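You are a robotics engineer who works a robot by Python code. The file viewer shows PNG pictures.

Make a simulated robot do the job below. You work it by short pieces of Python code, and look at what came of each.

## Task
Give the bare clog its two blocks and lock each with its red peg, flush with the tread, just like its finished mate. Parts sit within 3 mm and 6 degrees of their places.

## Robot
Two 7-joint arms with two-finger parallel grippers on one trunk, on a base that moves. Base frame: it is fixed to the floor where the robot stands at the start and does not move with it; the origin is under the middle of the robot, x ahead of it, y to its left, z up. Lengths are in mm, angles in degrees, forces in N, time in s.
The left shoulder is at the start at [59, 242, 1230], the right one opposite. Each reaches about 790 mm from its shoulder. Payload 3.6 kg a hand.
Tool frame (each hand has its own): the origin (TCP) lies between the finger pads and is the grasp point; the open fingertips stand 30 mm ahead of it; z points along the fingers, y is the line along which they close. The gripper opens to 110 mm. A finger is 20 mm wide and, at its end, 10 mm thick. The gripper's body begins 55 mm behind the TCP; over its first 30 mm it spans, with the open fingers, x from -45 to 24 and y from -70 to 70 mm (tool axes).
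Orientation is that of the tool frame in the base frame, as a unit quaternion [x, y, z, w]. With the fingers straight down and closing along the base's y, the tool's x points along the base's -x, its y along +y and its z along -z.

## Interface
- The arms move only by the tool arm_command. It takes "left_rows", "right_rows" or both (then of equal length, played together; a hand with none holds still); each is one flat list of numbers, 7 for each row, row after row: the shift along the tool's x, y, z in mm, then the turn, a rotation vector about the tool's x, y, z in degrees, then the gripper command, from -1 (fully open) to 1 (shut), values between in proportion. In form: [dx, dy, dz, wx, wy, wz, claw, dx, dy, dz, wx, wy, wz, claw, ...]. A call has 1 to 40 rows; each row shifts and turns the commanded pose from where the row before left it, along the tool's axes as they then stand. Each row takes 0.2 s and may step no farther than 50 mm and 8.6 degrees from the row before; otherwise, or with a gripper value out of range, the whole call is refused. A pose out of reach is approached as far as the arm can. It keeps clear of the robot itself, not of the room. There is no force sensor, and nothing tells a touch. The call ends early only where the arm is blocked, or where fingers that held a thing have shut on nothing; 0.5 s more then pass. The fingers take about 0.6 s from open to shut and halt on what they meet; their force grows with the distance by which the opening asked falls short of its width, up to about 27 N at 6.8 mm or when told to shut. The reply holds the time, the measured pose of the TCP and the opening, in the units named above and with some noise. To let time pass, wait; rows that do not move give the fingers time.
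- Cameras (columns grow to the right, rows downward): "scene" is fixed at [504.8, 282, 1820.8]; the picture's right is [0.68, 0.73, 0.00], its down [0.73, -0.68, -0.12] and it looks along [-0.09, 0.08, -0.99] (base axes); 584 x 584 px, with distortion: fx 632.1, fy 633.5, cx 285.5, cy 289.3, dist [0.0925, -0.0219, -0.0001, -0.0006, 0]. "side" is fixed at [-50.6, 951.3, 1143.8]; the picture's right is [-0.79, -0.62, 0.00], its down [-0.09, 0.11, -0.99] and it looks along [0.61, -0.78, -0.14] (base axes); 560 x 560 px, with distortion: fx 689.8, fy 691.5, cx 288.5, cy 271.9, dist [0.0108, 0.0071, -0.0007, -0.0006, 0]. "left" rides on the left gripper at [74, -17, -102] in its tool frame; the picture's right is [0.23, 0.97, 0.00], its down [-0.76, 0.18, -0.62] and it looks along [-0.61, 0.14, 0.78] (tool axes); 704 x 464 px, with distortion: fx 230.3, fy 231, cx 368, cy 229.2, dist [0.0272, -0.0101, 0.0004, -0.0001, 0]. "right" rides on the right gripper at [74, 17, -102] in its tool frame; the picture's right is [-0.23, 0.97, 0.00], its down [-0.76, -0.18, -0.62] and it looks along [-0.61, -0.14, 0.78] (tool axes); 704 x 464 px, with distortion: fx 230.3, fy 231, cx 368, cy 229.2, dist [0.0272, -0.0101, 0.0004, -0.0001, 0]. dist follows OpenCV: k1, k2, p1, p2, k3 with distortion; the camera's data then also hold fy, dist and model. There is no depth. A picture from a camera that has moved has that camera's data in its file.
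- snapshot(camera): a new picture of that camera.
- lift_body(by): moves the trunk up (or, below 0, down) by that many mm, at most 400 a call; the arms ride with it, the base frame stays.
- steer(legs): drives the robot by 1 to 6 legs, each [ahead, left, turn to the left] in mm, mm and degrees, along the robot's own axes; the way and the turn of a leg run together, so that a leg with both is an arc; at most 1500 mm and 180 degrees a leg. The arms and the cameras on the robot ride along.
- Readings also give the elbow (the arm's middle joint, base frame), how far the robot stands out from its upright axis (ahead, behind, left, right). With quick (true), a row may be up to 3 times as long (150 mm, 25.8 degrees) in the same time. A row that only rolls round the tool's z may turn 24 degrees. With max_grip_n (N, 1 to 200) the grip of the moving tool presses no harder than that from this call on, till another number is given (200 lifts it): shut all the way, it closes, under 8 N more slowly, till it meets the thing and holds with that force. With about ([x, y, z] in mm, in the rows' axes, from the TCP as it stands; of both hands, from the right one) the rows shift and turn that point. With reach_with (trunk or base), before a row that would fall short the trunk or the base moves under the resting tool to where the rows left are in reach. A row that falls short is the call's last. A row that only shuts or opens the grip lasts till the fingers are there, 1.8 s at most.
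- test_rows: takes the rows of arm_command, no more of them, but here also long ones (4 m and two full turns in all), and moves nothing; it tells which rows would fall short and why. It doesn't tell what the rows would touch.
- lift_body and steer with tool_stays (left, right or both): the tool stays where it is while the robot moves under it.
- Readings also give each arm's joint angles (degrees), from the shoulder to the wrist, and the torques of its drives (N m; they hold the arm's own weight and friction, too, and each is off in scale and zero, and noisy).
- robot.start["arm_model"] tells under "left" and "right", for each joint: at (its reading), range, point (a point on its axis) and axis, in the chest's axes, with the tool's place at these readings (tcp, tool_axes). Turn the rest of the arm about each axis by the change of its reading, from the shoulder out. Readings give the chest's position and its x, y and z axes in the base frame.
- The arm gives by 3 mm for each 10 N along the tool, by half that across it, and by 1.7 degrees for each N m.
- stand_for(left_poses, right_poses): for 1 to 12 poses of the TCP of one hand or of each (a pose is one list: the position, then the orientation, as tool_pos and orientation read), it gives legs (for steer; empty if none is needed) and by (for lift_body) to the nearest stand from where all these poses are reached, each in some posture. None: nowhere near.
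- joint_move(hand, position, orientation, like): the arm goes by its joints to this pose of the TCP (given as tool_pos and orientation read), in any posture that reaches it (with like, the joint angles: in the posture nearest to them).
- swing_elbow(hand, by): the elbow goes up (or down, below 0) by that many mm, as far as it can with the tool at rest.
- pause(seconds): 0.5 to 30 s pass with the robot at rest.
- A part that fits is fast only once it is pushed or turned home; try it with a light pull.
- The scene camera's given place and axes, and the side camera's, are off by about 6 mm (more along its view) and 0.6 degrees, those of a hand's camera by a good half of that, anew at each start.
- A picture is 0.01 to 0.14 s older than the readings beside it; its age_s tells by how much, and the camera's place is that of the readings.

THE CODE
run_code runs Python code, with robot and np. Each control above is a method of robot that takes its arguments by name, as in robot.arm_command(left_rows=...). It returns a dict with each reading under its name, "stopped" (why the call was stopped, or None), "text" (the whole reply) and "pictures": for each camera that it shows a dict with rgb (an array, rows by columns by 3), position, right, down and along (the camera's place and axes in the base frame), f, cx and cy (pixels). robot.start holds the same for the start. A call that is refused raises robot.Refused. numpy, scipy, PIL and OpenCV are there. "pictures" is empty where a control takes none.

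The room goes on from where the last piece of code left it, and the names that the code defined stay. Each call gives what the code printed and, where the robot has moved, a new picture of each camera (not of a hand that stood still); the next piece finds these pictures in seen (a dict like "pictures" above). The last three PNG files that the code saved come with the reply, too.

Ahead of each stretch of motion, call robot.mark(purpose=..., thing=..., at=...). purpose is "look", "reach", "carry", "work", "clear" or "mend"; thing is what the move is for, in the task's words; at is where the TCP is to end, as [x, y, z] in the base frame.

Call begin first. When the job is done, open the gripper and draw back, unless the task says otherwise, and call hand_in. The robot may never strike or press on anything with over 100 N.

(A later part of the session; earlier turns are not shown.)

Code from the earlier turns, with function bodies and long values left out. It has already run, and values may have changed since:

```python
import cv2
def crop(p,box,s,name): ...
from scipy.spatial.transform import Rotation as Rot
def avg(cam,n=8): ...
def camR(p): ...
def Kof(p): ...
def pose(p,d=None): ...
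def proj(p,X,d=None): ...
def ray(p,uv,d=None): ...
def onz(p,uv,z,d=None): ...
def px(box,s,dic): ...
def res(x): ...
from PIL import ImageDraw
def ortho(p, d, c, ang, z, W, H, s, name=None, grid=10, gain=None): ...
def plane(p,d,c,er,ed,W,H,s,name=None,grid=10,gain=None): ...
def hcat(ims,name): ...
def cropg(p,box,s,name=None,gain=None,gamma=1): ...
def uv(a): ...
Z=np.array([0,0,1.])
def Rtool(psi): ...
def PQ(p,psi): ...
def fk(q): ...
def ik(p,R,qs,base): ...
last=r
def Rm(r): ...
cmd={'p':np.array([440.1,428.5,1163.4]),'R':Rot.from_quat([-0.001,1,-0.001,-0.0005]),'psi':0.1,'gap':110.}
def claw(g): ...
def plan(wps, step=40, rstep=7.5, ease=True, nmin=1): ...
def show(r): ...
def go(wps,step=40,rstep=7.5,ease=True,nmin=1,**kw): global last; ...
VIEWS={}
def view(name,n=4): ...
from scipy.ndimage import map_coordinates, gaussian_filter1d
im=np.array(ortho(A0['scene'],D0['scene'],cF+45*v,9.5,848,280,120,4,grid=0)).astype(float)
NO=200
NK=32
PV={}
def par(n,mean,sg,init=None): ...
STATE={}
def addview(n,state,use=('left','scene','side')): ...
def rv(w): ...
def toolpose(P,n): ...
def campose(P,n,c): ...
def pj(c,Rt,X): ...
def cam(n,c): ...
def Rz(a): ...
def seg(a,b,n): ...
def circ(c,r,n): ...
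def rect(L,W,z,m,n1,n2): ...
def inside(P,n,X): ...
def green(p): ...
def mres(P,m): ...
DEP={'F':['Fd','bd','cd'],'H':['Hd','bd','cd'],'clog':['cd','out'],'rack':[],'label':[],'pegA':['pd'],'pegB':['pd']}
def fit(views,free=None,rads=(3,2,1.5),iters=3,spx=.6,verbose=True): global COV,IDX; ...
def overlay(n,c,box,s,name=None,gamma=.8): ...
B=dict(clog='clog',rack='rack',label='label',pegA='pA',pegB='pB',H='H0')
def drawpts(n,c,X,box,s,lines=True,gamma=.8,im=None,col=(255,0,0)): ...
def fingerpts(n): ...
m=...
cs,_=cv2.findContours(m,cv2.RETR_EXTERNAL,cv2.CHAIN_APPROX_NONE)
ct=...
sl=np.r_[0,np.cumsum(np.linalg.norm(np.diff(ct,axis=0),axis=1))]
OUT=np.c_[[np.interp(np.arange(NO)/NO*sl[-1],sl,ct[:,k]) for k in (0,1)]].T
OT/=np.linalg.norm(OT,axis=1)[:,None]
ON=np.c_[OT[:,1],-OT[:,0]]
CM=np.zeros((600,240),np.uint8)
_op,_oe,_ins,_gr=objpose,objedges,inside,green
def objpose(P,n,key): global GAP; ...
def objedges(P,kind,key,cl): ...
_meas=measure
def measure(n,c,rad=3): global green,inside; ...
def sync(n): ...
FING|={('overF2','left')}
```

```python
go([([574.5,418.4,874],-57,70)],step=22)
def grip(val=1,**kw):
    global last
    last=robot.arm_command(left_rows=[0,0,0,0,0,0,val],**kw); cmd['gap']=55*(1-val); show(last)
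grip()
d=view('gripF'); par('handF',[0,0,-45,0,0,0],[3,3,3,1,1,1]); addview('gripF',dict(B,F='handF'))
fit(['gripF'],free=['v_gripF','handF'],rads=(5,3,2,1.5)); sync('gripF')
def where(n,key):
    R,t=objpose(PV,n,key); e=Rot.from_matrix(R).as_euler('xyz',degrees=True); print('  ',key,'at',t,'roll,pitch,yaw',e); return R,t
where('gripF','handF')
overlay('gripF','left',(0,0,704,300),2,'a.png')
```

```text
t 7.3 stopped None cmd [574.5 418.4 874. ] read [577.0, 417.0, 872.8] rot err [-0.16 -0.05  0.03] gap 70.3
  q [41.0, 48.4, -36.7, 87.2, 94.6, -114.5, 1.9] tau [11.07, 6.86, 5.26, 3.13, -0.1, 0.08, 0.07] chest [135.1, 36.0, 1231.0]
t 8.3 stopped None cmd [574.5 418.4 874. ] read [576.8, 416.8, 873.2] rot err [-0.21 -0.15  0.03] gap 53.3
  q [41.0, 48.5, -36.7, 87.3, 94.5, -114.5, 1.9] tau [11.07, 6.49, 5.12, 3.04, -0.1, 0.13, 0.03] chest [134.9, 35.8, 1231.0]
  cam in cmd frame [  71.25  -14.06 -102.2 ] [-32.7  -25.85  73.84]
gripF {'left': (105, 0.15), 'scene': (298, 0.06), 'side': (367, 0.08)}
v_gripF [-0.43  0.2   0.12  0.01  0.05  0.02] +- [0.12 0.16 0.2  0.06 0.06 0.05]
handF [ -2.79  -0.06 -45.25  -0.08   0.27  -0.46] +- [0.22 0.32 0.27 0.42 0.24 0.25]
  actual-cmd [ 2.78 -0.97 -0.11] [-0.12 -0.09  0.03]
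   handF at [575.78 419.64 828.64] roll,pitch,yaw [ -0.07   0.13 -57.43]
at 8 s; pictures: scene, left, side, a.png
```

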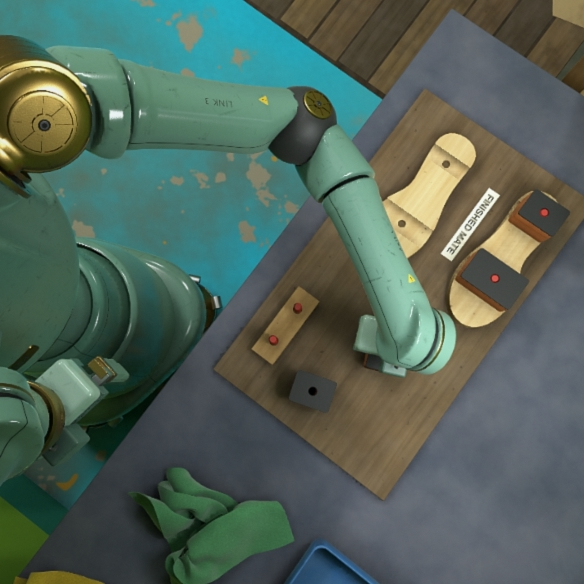

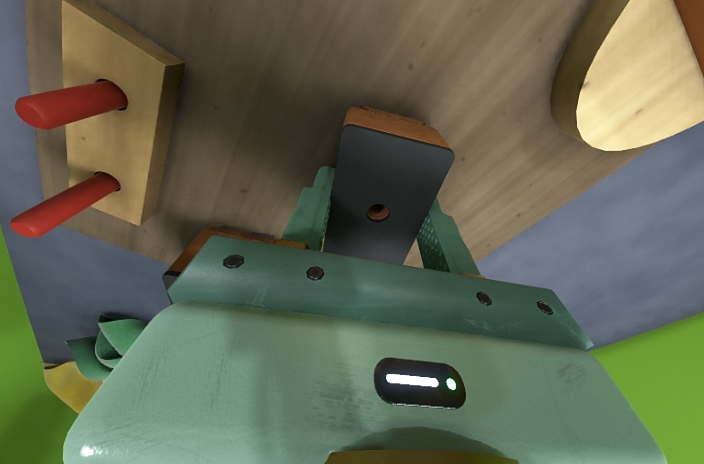

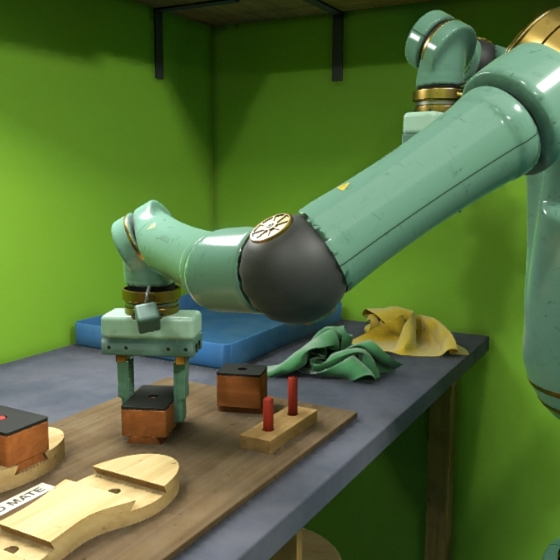

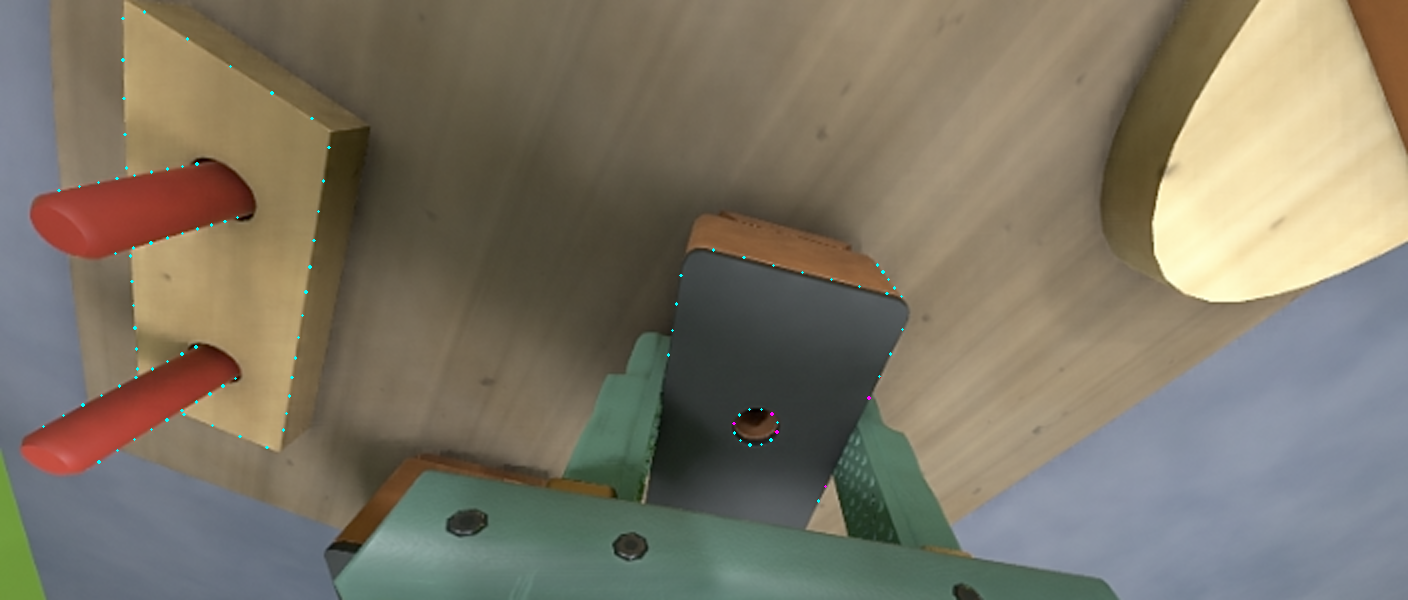

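```python
ALL=['start','steer','overF','overF2','gripF']
fit(ALL,rads=(2,1.5))
for n in ALL:
    VIEWS['m'+n]=VIEWS[n]; STATE['m'+n]=dict(F='freeMF',use=('left','scene','side') if n=='start' else ('left',)); par('v_m'+n,PV['v_'+n],1e-3)
cF=np.r_[PV['clog'][:2],0]; u,v=uv(PV['clog'][2])
par('freeMF',[*(cF+155*u)[:2],841.5,0,0,9.45],[3,3,3,.01,.01,1])
fit(['mstart','msteer','moverF2'],free=['freeMF'],rads=(3,2,1.5))
print(PV['freeMF'][2]-PV['z0'][0]-PV['cd'][1],(PV['freeMF'][:3]-cF)@u,(PV['freeMF'][:3]-cF)@v)
sync('gripF')
def tcp_for(key,pos,yaw):
    h=PV[key]; psi=yaw-h[5]; return np.array(pos)-Rz(psi)@h[:3],psi
def at(uu,vv,dz): 
    u,v=uv(PV['clog'][2]); return np.r_[PV['clog'][:2],PV['z0'][0]+PV['cd'][1]+dz]+uu*u+vv*v
yc=PV['clog'][2]
W=[(cmd['p']+[-3,2,28],-56,0),(at(-40,-70,40)+[0,0,45],-15,0),(*tcp_for('handF',at(-118,0,14),yc),0),(*tcp_for('handF',at(-118,0,1),yc),0),(*tcp_for('handF',at(-102,0,.6),yc),0)]
rows,new=plan(W); print(W,len(rows)/7,robot.test_rows(left_rows=rows)['text']); print(np.array(rows).reshape(-1,7))
```

```text
start {'left': (459, 0.1), 'scene': (426, 0.07), 'side': (434, 0.08)}
steer {'left': (461, 0.1), 'side': (427, 0.08)}
overF {'left': (168, 0.12), 'scene': (297, 0.06), 'side': (426, 0.1)}
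overF2 {'left': (177, 0.12), 'scene': (268, 0.06), 'side': (396, 0.08)}
gripF {'left': (104, 0.08), 'scene': (298, 0.06), 'side': (367, 0.07)}
scene [ 1.24  3.77 16.05  0.54 -0.18  0.83] +- [2.13 2.09 1.33 0.13 0.13 0.08]
side [-0.84  4.14 -3.05 -0.1  -0.05 -0.29] +- [1.03 0.66 1.14 0.04 0.07 0.04]
left [-4.82  0.99 -2.61 -0.47 -0.02  0.02] +- [0.27 0.26 0.38 0.06 0.06 0.05]
clog [460.93 568.25   9.42] +- [0.4 0.4 0.1]
z0 [828.53] +- [0.55]
cd [ 21.85  12.91 117.88  33.67  25.69   5.9 ] +- [0.29 0.29 0.19 0.15 0.15 0.07]
Fd [83.51 53.54 44.69  6.3 ] +- [0.22 0.14 0.31 0.07]
Hd [59.28 45.62 54.67  6.02] +- [0.19 0.2  0.32 0.1 ]
bd [3.45 9.22] +- [0.11 0.32]
F0 [658.48 406.51 -58.33] +- [0.41 0.37 0.24]
F1 [574.74 418.41 -56.97] +- [0.32 0.3  0.16]
H0 [547.73 289.89  27.83] +- [0.33 0.34 0.27]
mF [611.66 598.05   9.6 ] +- [10. 10. 10.]
mH [591.57 715.5    9.6 ] +- [10. 10. 10.]
rack [449.95 329.21   9.41  39.81 120.    15.46] +- [0.33 0.34 0.1  0.09 0.23 0.32]
label [535.1  647.39   9.44  20.55 130.64   0.22] +- [0.46 0.5  0.14 0.15 0.4  0.27]
pA [445.16 358.76] +- [0.32 0.33]
pB [454.93 299.51] +- [0.33 0.35]
pd [ 5.96 53.5  62.8 ] +- [0.03 1.   1.  ]
v_start [ 0.02  0.03  0.2   0.05 -0.02 -0.03] +- [0.36 0.37 0.33 0.05 0.06 0.05]
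v_steer [ 0.08 -0.02  0.38  0.07 -0.05 -0.  ] +- [0.33 0.33 0.32 0.05 0.06 0.05]
v_overF [ 0.14  0.45 -0.36 -0.    0.02  0.05] +- [0.31 0.31 0.3  0.07 0.06 0.05]
handfing [ 0.64  9.8  29.98  0.03] +- [0.11 0.07 0.3  0.19]
v_overF2 [-0.19 -0.3  -0.19 -0.    0.02 -0.01] +- [0.27 0.27 0.31 0.07 0.07 0.05]
handF [ -2.73  -0.08 -45.26  -0.19   0.22  -0.44] +- [0.28 0.38 0.54 0.43 0.25 0.24]
v_gripF [-0.21  0.11  0.09  0.02  0.03 -0.  ] +- [0.28 0.29 0.33 0.07 0.07 0.06]
mstart {'left': (60, 0.17), 'scene': (70, 0.21), 'side': (25, 0.2)}
msteer {'left': (72, 0.13)}
moverF2 {'left': (28, 0.2)}
freeMF [614.04 593.55 841.44   0.     0.     9.48] +- [0.17 0.09 0.14 0.01 0.01 0.13]
-0.0003564285186463678 155.17928272105607 -0.10368536979881757
  actual-cmd [ 0.21 -0.1  -0.03] [ 0.01 -0.02 -0.02]
[(array([574.49, 419.33, 901.87]), -56, 0), (array([432.93, 492.65, 926.44]), -15, 0), (array([347.2 , 549.48, 900.7 ]), np.float64(9.86540224966445), 0), (array([347.2 , 549.48, 887.7 ]), np.float64(9.86540224966445), 0), (array([362.98, 552.1 , 887.3 ]), np.float64(9.86540224966445), 0)] 12.0 every row is in reach
[[  1.4   -0.58 -18.67   0.03   0.15  -0.43   1.  ]
 [ 19.09 -10.23 -20.03   0.     0.    -5.76   1.  ]
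 [ 24.61 -11.17  -6.03   0.     0.    -7.02   1.  ]
 [ 25.99  -8.14  -3.59   0.     0.    -7.02   1.  ]
 [ 26.99  -4.73  -2.31   0.     0.    -7.02   1.  ]
 [ 27.55  -1.03  -1.39   0.     0.    -7.02   1.  ]
 [ 27.67   3.05  -0.56   0.     0.    -7.02   1.  ]
 [ 27.38   7.9    1.16   0.     0.    -7.02   1.  ]
 [ 26.35  12.18   3.47   0.     0.    -7.02   1.  ]
 [ 24.67  15.78   6.76   0.     0.    -7.02   1.  ]
 [ 14.37  12.11  24.64   0.     0.    -4.48   1.  ]
 [-16.    -0.12   3.09   0.     0.     0.     1.  ]]
at 8 s; pictures: scene, side
```

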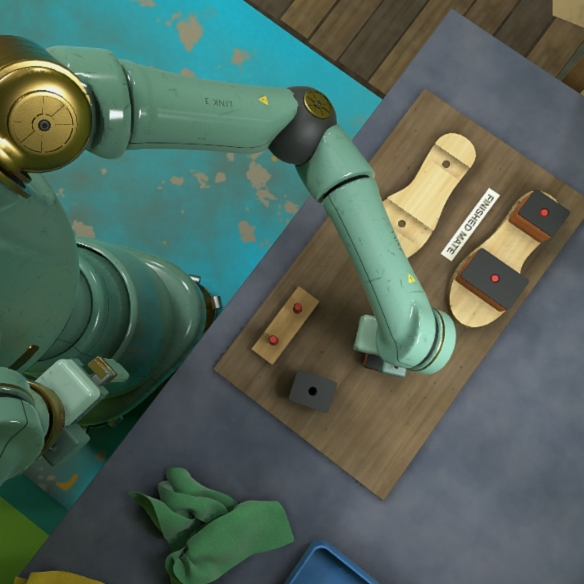

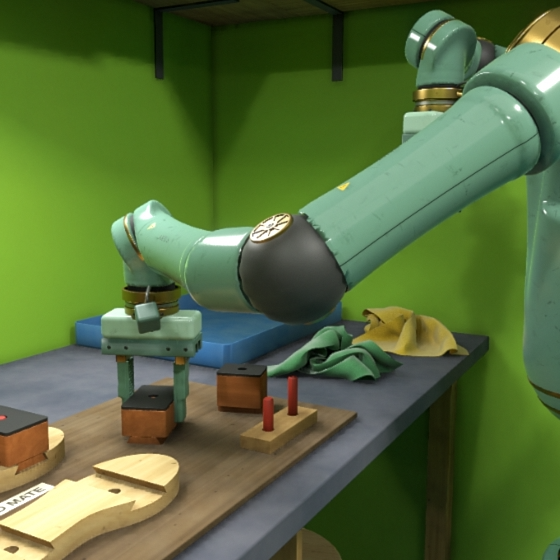

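```python
def multi(parts,**kw):
    global last
    keep=dict(cmd); rows=[]
    for wps,o in parts:
        r_,new=plan(wps,**o); rows+=r_; cmd.update(new)
    try: last=robot.arm_command(left_rows=rows,**kw)
    except Exception: cmd.update(keep); raise
    show(last)
    if last['stopped']: print(last['text'])
def rel(n,key,kind,v0=0):
    R,t=objpose(PV,n,key); Rc=Rz(PV['clog'][2]); o=at(0,v0,0); L=PV[kind+'d'][0]/2
    e=Rot.from_matrix(Rc.T@R).as_euler('xyz',degrees=True)
    print('  centre',(t-o)@Rc,'lead',(t+R[:,0]*L-o)@Rc,'tail',(t-R[:,0]*L-o)@Rc,'rpy',e); return (t-o)@Rc,e
robot.mark(purpose='carry',thing='front block',at=[float(x) for x in tcp_for('handF',at(0,0,0),yc)[0]])
multi([(W[:2]+[(*tcp_for('handF',at(-122,0,14),yc),0),(*tcp_for('handF',at(-122,0,.6),yc),0)],dict(step=35,rstep=7)),([(*tcp_for('handF',at(-106,0,.6),yc),0)],dict(step=6,ease=False))])
view('preF'); par('handF2',PV['handF'],[1,.5,1,.4,1,.4]); addview('preF',dict(B,F='handF2'))
fit(['preF'],free=['v_preF','handF2'],rads=(5,3,2,1.5)); sync('preF'); rel('preF','handF2','F')
overlay('preF','left',(0,0,704,330),2,'a.png'); overlay('preF','side',(0,380,330,560),4,'b.png')
```

```text
t 11.6 stopped None cmd [359.04 551.44 887.3 ] read [358.4, 554.3, 885.3] rot err [-0.08 -0.35 -0.22] gap 53.3
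  q [11.9, 105.4, -51.9, 114.1, 98.9, -48.6, 40.0] tau [4.92, 12.81, 3.99, -0.3, -0.11, 0.09, 0.07] chest [135.3, 36.2, 1231.0]
  cam in cmd frame [  72.63  -12.38 -101.2 ] [-32.66 -26.13  73.88]
preF {'left': (91, 0.15), 'scene': (370, 0.07), 'side': (279, 0.08)}
v_preF [ 0.09 -0.81 -0.09  0.    0.02 -0.02] +- [0.24 0.24 0.25 0.06 0.06 0.04]
handF2 [ -2.66  -0.   -45.14   0.02   0.12  -0.36] +- [0.18 0.19 0.21 0.23 0.21 0.2 ]
  actual-cmd [ 0.28  2.84 -1.36] [-0.05 -0.3  -0.2 ]
  centre [-104.97    2.77   -0.65] lead [-63.21   2.69  -0.52] tail [-146.72    2.85   -0.78] rpy [-0.08 -0.17 -0.11]
at 12 s; pictures: scene, left, side, a.png, b.png
```

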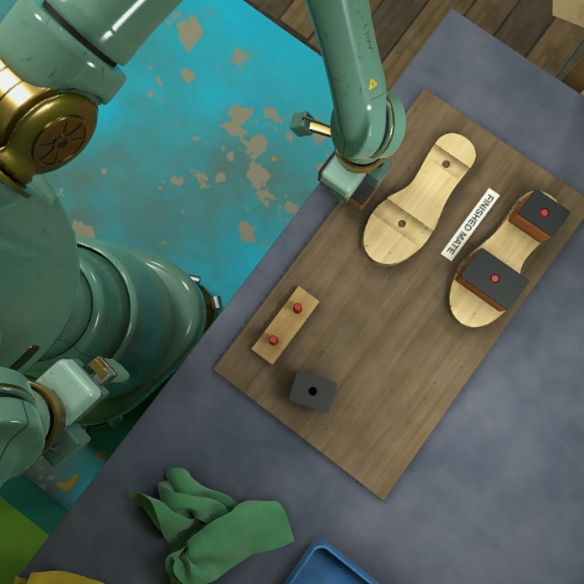

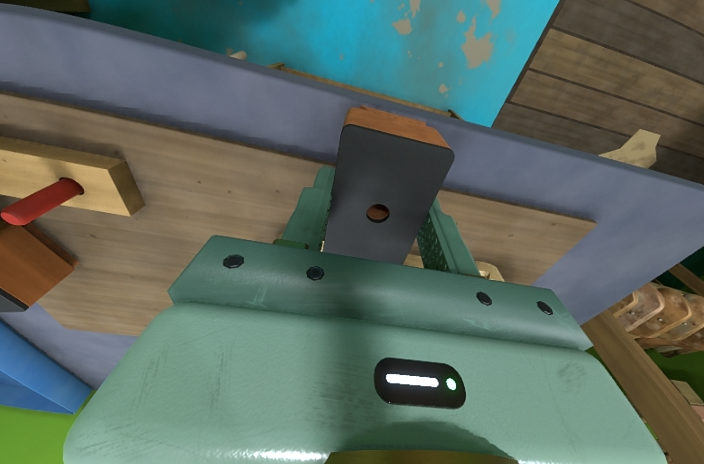

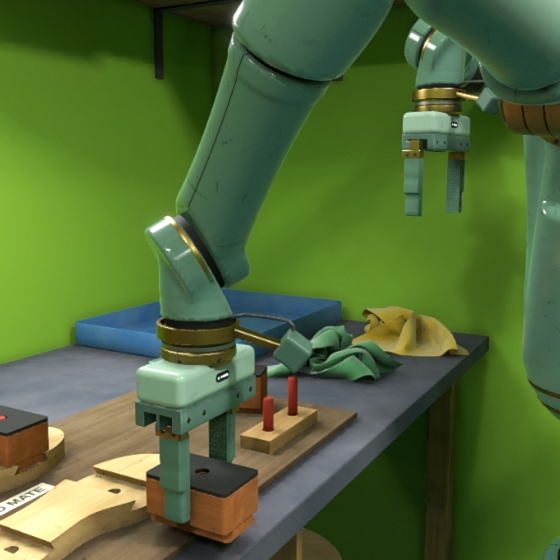

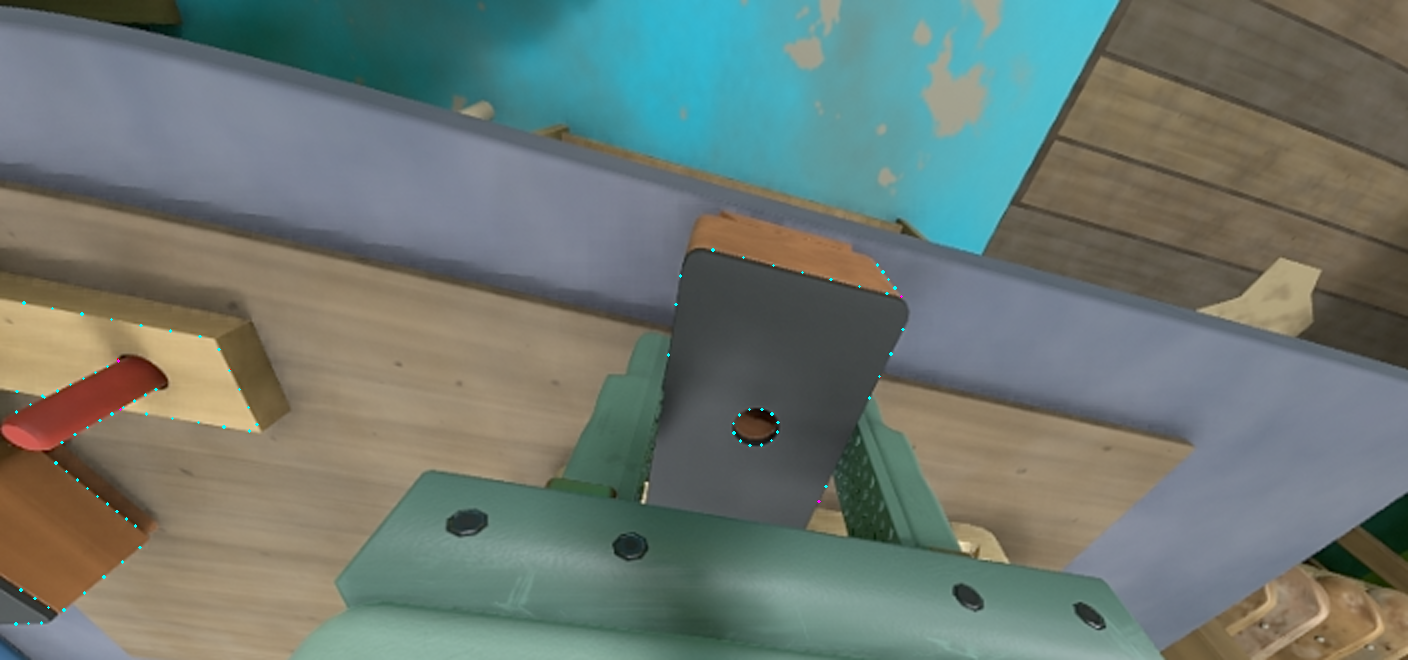

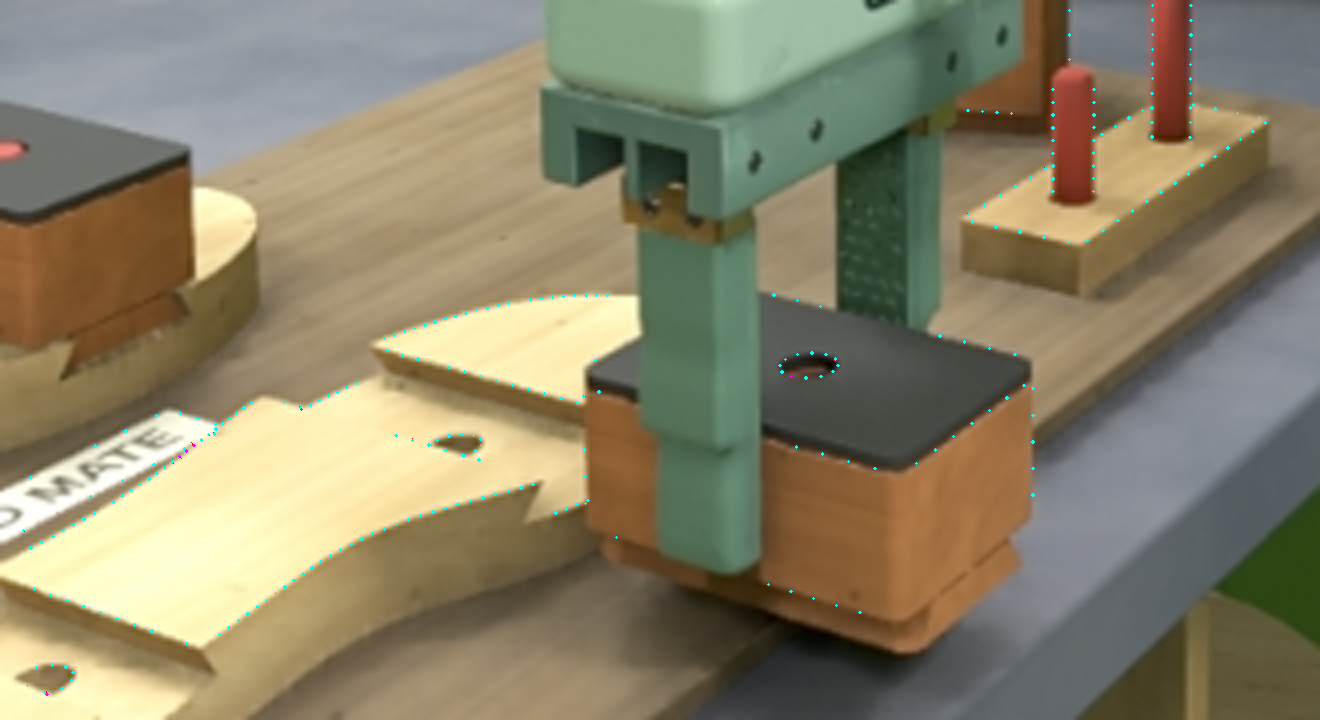

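```python
ALL+=['preF']; fit(ALL,free=[k for k in PV if not k.startswith('v_m') and k not in('mF','mH','freeMF')],rads=(1.5,),verbose=False); sync('preF'); rel('preF','handF2','F'); print(PV['handF2'],PV['clog'],PV['cd'],PV['z0'])
yc=PV['clog'][2]
go([(*tcp_for('handF2',at(-98,0,.6),yc),0),(*tcp_for('handF2',at(-91,0,.6),yc),0)],step=4.5,ease=False)
def check(n,key,kind,v0=0,st=None):
    view(n); addview(n,dict(B if st is None else st,**{kind:key}))
    fit([n],free=['v_'+n],rads=(3,2,1.5)); sync(n); return rel(n,key,kind,v0)
check('preF2','handF2','F')
overlay('preF2','side',(80,430,270,560),7,'b.png')
```

```text
actual-cmd [-0.03  0.25 -0.04] [ 0.   -0.01  0.  ]
  centre [-105.02    2.74   -0.61] lead [-63.29   2.67  -0.48] tail [-146.76    2.81   -0.75] rpy [-0.06 -0.18 -0.1 ]
[ -2.7   -0.   -45.14   0.04   0.11  -0.37] [460.94 568.48   9.4 ] [ 21.87  12.9  117.93  33.72  25.71   5.9 ] [828.46]
t 12.7 stopped None cmd [373.82 554.09 887.1 ] read [371.9, 552.5, 886.1] rot err [-0.08 -0.35 -0.12] gap 53.3
  q [11.9, 103.4, -49.2, 112.6, 100.0, -52.1, 40.9] tau [4.88, 12.32, 4.56, -0.58, -0.1, 0.1, 0.08] chest [135.1, 36.2, 1231.0]
  cam in cmd frame [  74.9   -18.85 -102.4 ] [-32.67 -26.12  73.86]
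preF2 {'left': (97, 0.13), 'scene': (370, 0.07), 'side': (279, 0.08)}
v_preF2 [-0.25  0.53 -0.49  0.   -0.03  0.02] +- [0.18 0.2  0.16 0.04 0.06 0.03]
  actual-cmd [-1.28 -1.38 -0.66] [-0.04 -0.35 -0.09]
  centre [-92.23  -1.23  -0.08] lead [-50.49  -1.3    0.08] tail [-133.96   -1.16   -0.24] rpy [-0.06 -0.22 -0.09]
at 13 s; pictures: scene, left, side, b.png
```

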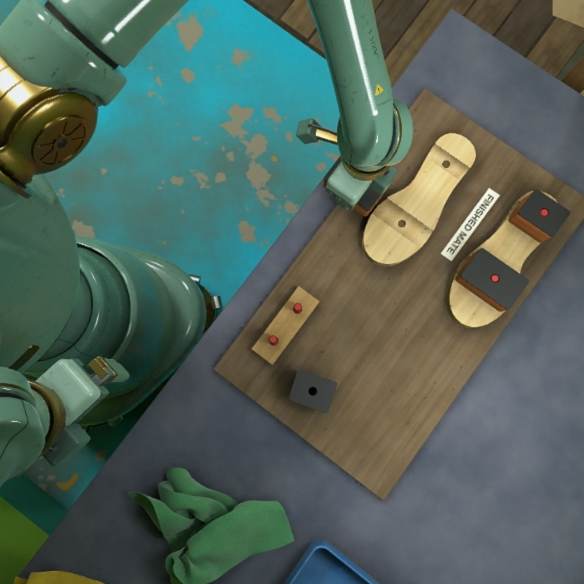

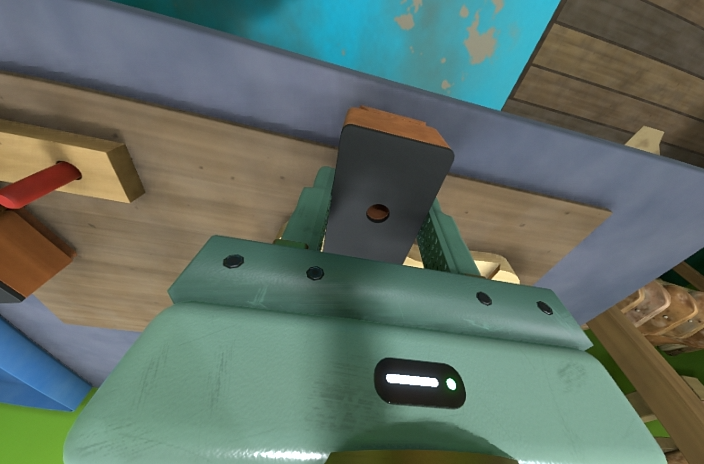

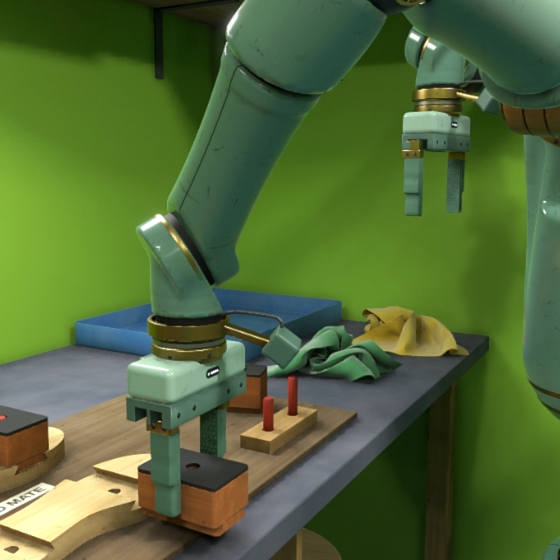

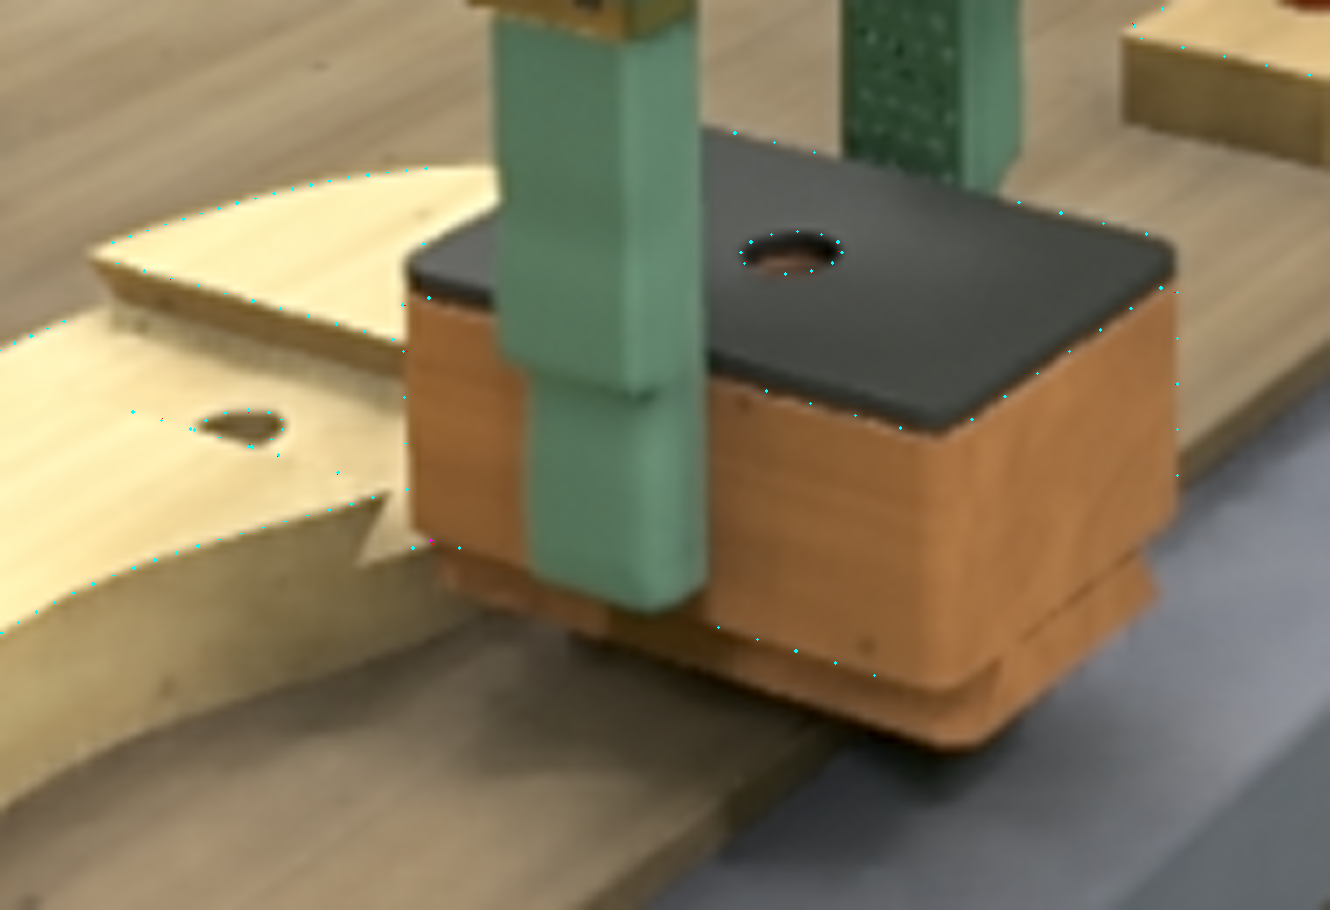

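```python
def norot(): cmd['R']=Rtool(cmd['psi'])
norot()
robot.mark(purpose='work',thing='front block',at=[float(x) for x in tcp_for('handF2',at(0,0,0),yc)[0]])
go([(*tcp_for('handF2',at(-88.5,-.2,.6),yc),0),(*tcp_for('handF2',at(-75,-.2,.6),yc),0)],step=3.6,ease=False)
check('inF1','handF2','F')
def clogcheck(n):
    keep=PV['clog'].copy(); us=STATE[n]['use']; STATE[n]['use']=('scene','side'); fit([n],free=['clog'],rads=(4,2,1.5),verbose=False); print('  clog shift',PV['clog']-keep); out=PV['clog'].copy(); PV['clog']=keep; STATE[n]['use']=us; return out
clogcheck('inF1')
overlay('inF1','side',(80,430,270,560),7,'b.png')
```

```text
t 14.0 stopped None cmd [389.63 556.5  887.1 ] read [388.2, 557.2, 889.1] rot err [ 0.33  0.14 -0.01] gap 53.3
  q [12.0, 100.5, -45.3, 109.6, 102.3, -58.0, 41.2] tau [5.77, 12.42, 4.95, -0.74, -0.13, 0.14, 0.04] chest [135.1, 36.1, 1231.0]
  cam in cmd frame [  74.1   -15.25 -105.8 ] [-32.6  -25.55  73.94]
inF1 {'left': (98, 0.14), 'scene': (251, 0.31), 'side': (199, 0.16)}
v_inF1 [-0.42 -0.01 -0.55 -0.08  0.03  0.03] +- [0.13 0.16 0.1  0.04 0.06 0.03]
  actual-cmd [-1.59  1.4   2.25] [0.17 0.21 0.03]
  centre [-76.48   1.6    2.86] lead [-34.74   1.62   2.65] tail [-118.21    1.58    3.07] rpy [0.25 0.29 0.03]
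  clog shift [9.04 1.94 2.89]
at 14 s; pictures: scene, left, side, b.png
```

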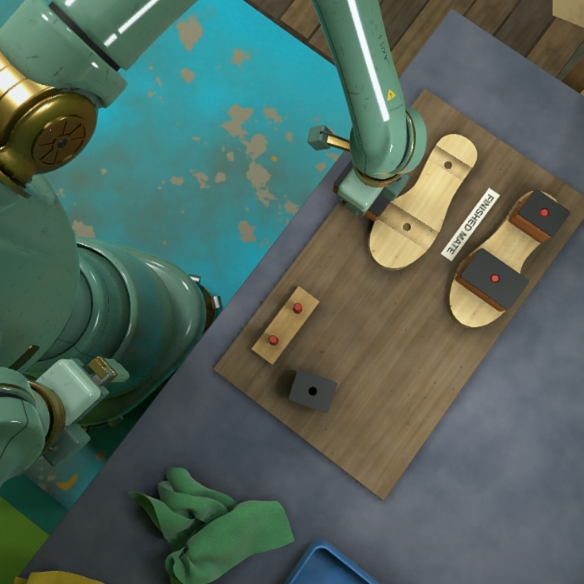

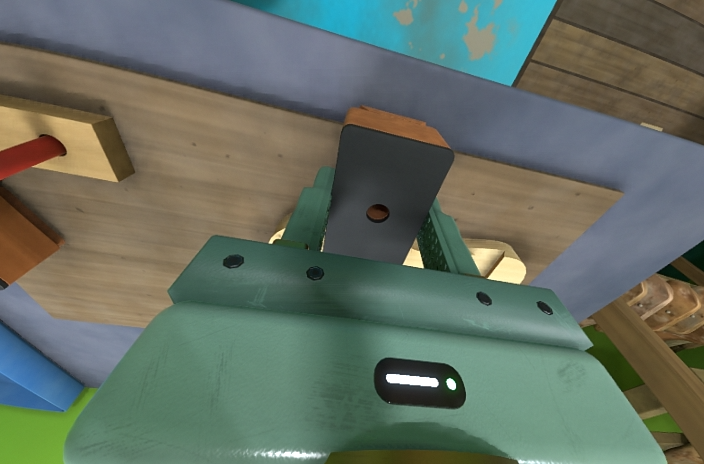

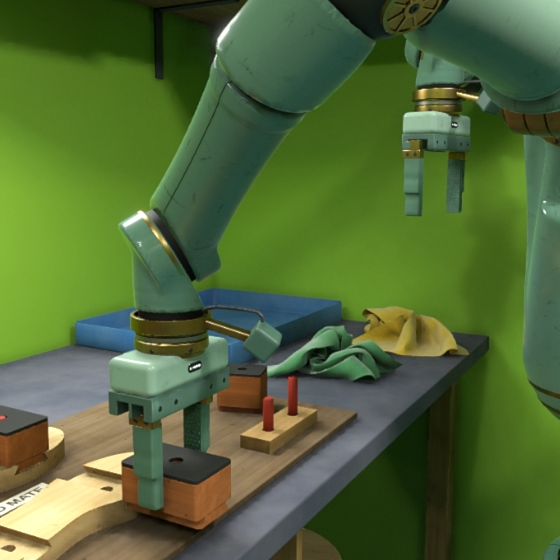

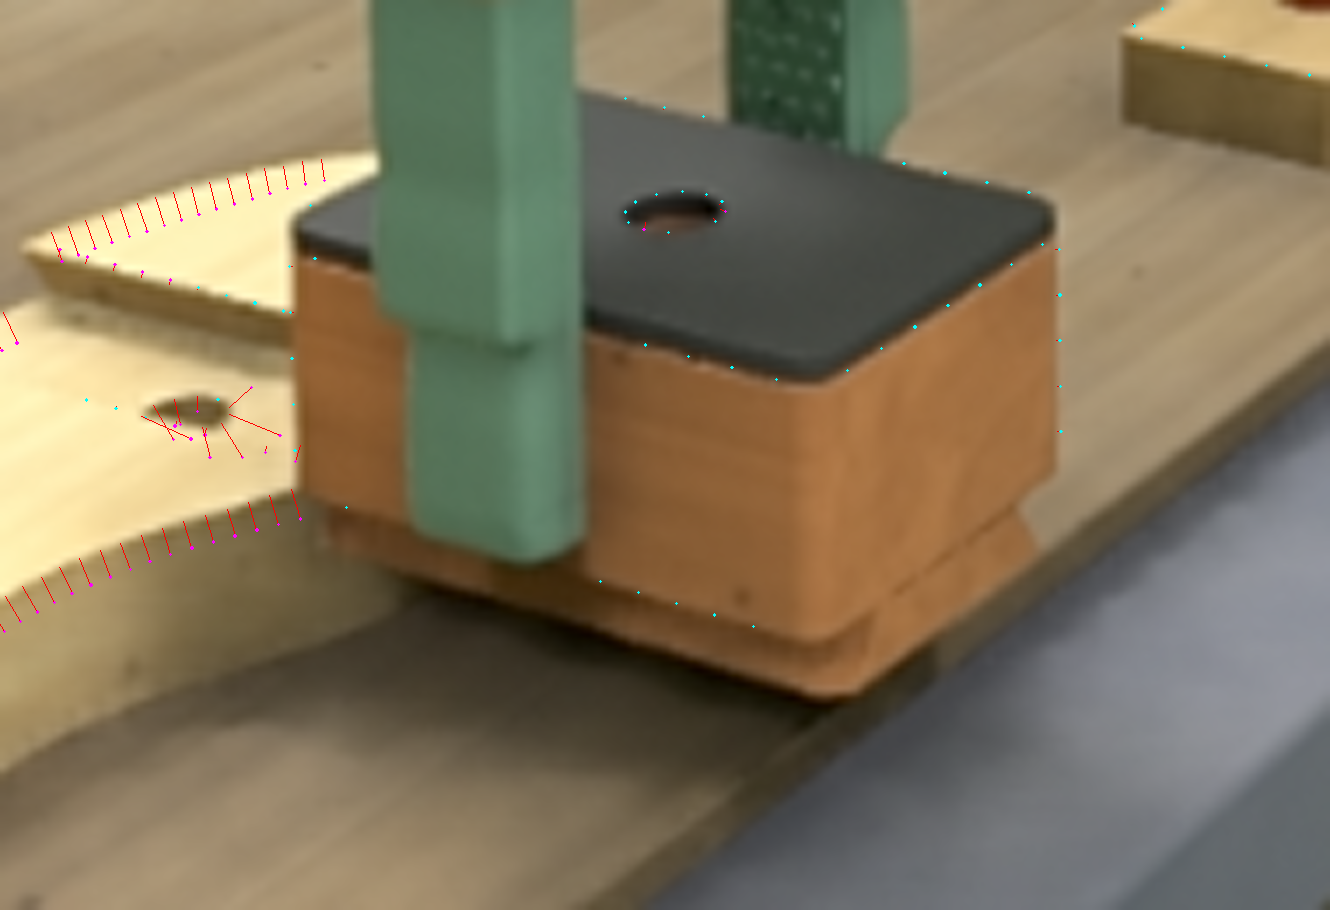

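```python
CL=['clog']
def at(uu,vv,dz):
    c=PV[CL[0]]; u,v=uv(c[2]); return np.r_[c[:2],PV['z0'][0]+PV['cd'][1]+dz]+uu*u+vv*v
def rel(n,key,kind,v0=0):
    R,t=objpose(PV,n,key); Rc=Rz(PV[CL[0]][2]); o=at(0,v0,0); L=PV[kind+'d'][0]/2
    e=Rot.from_matrix(Rc.T@R).as_euler('xyz',degrees=True)
    print('  centre',(t-o)@Rc,'lead',(t+R[:,0]*L-o)@Rc,'tail',(t-R[:,0]*L-o)@Rc,'rpy',e); return (t-o)@Rc,e
def newclog(n,guess=(0,0,0)):
    old=PV[CL[0]].copy(); k='clog_'+n; par(k,old+guess,10); CL[0]=k; B['clog']=k; STATE[n]['clog']=k
    us=STATE[n]['use']; STATE[n]['use']=('scene','side'); fit([n],free=[k],rads=(6,4,3,2),verbose=False); STATE[n]['use']=us
    return k,old
k,old=newclog('inF1',(9,1.9,2.9))
par('handF3',PV['handF2'],[.5,.3,.5,.3,.6,.3]); STATE['inF1']['F']='handF3'
fit(['inF1'],free=[k,'v_inF1','handF3'],rads=(2,1.5)); sync('inF1'); rel('inF1','handF3','F')
overlay('inF1','side',(80,430,270,560),7,'b.png')
# tenon shape from the side picture
n='preF2'; R,t=objpose(PV,n,'handF2')
hcat([plane(cam(n,'side'),None,t-41.75*R[:,0]+5*Z,-R[:,1],-R[:,2],64,30,12,grid=5,gain=(0,200)),plane(cam(n,'side'),None,t+21*R[:,1]+5*Z-25*R[:,0],-R[:,0],-R[:,2],60,30,12,grid=5,gain=(0,200))],'a.png')
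```

```text
inF1 {'left': (101, 0.1), 'scene': (358, 0.07), 'side': (282, 0.1)}
clog_inF1 [469.98 570.45  12.3 ] +- [0.09 0.08 0.06]
v_inF1 [ 0.29 -0.48 -0.8  -0.01 -0.   -0.06] +- [0.11 0.18 0.13 0.04 0.06 0.03]
handF3 [ -2.67   0.02 -45.27   0.05   0.12  -0.38] +- [0.16 0.15 0.16 0.19 0.19 0.17]
  actual-cmd [ 0.71 -0.47 -0.25] [ 0.06 -0.03 -0.09]
  centre [-84.9    4.95   2.49] lead [-43.22   2.78   2.3 ] tail [-126.57    7.12    2.67] rpy [ 0.32  0.25 -2.98]
at 14 s; pictures: b.png, a.png
```

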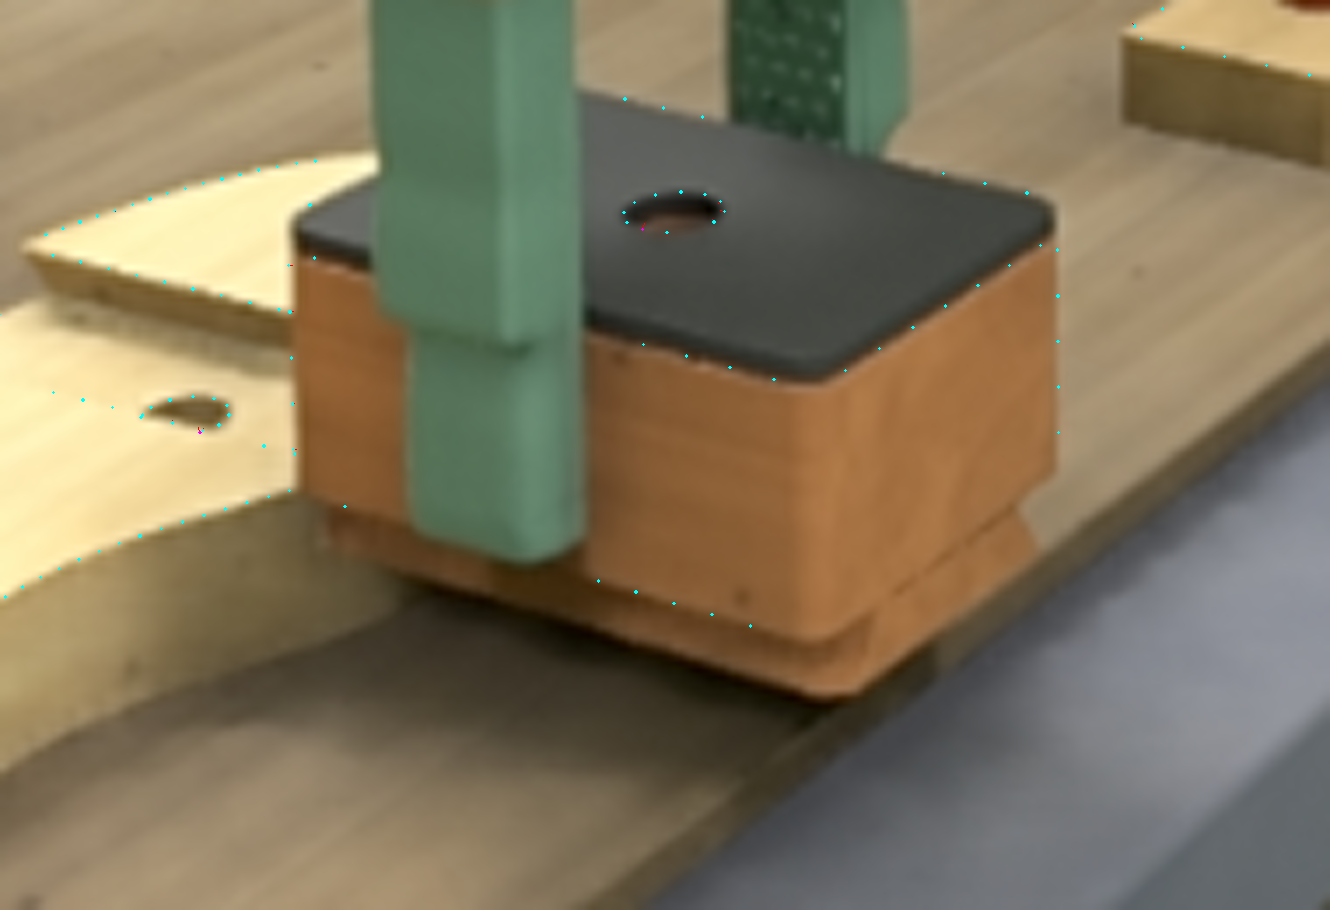

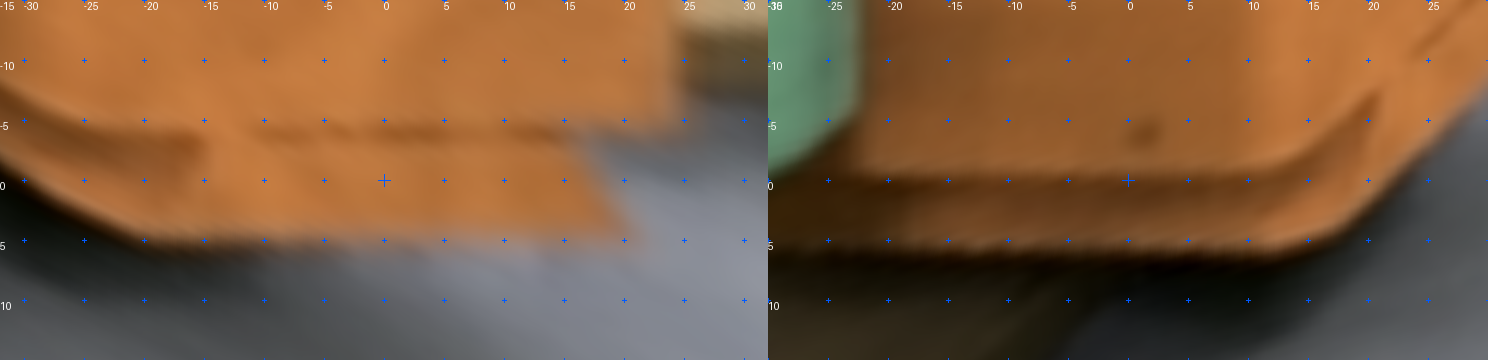

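```python
yc=PV[CL[0]][2]; norot()
tg=tcp_for('handF3',at(-85,0,.4),yc)
robot.mark(purpose='mend',thing='front block',at=[float(x) for x in tg[0]])
go([(*tg,0)],step=1.6,rstep=1)
def check(n,key,kind,v0=0,guess=(0,0,0),hs=[.3,.15,.3,.2,.5,.2]):
    view(n); k2=key.split('_')[0]+'_'+n; par(k2,PV[key],hs); addview(n,dict(B,**{kind:k2}))
    k,old=newclog(n,guess)
    fit([n],free=[k,'v_'+n,k2],rads=(3,2,1.5)); print('  clog shift',PV[k]-old); sync(n); rel(n,k2,kind,v0); return k2
HK=check('inF2','handF3','F')
overlay('inF2','side',(80,430,270,560),7,'b.png')
```

```text
t 15.4 stopped None cmd [389.54 552.9  887.03] read [389.3, 552.6, 887.5] rot err [ 0.1   0.13 -0.17] gap 53.3
  q [11.8, 99.6, -44.6, 109.8, 101.5, -58.8, 45.3] tau [5.33, 11.79, 5.19, -0.84, -0.14, 0.07, 0.03] chest [134.7, 35.9, 1231.0]
  cam in cmd frame [  72.25  -17.97 -102.77] [-32.6  -25.63  74.11]
inF2 {'left': (92, 0.08), 'scene': (356, 0.07), 'side': (279, 0.09)}
clog_inF2 [471.2  570.69  12.76] +- [0.09 0.08 0.06]
v_inF2 [ 0.59  0.02 -0.65  0.01 -0.02 -0.  ] +- [0.12 0.17 0.14 0.04 0.06 0.03]
handF3_inF2 [ -2.64   0.03 -45.29   0.06   0.08  -0.38] +- [0.15 0.11 0.15 0.14 0.18 0.14]
  clog shift [1.22 0.24 0.45]
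  actual-cmd [ 1.24 -0.41 -0.13] [ 0.15  0.14 -0.18]
  centre [-85.17   0.18   0.25] lead [-43.44  -0.27   0.11] tail [-126.91    0.64    0.39] rpy [ 0.23  0.19 -0.63]
at 15 s; pictures: scene, left, side, b.png
```

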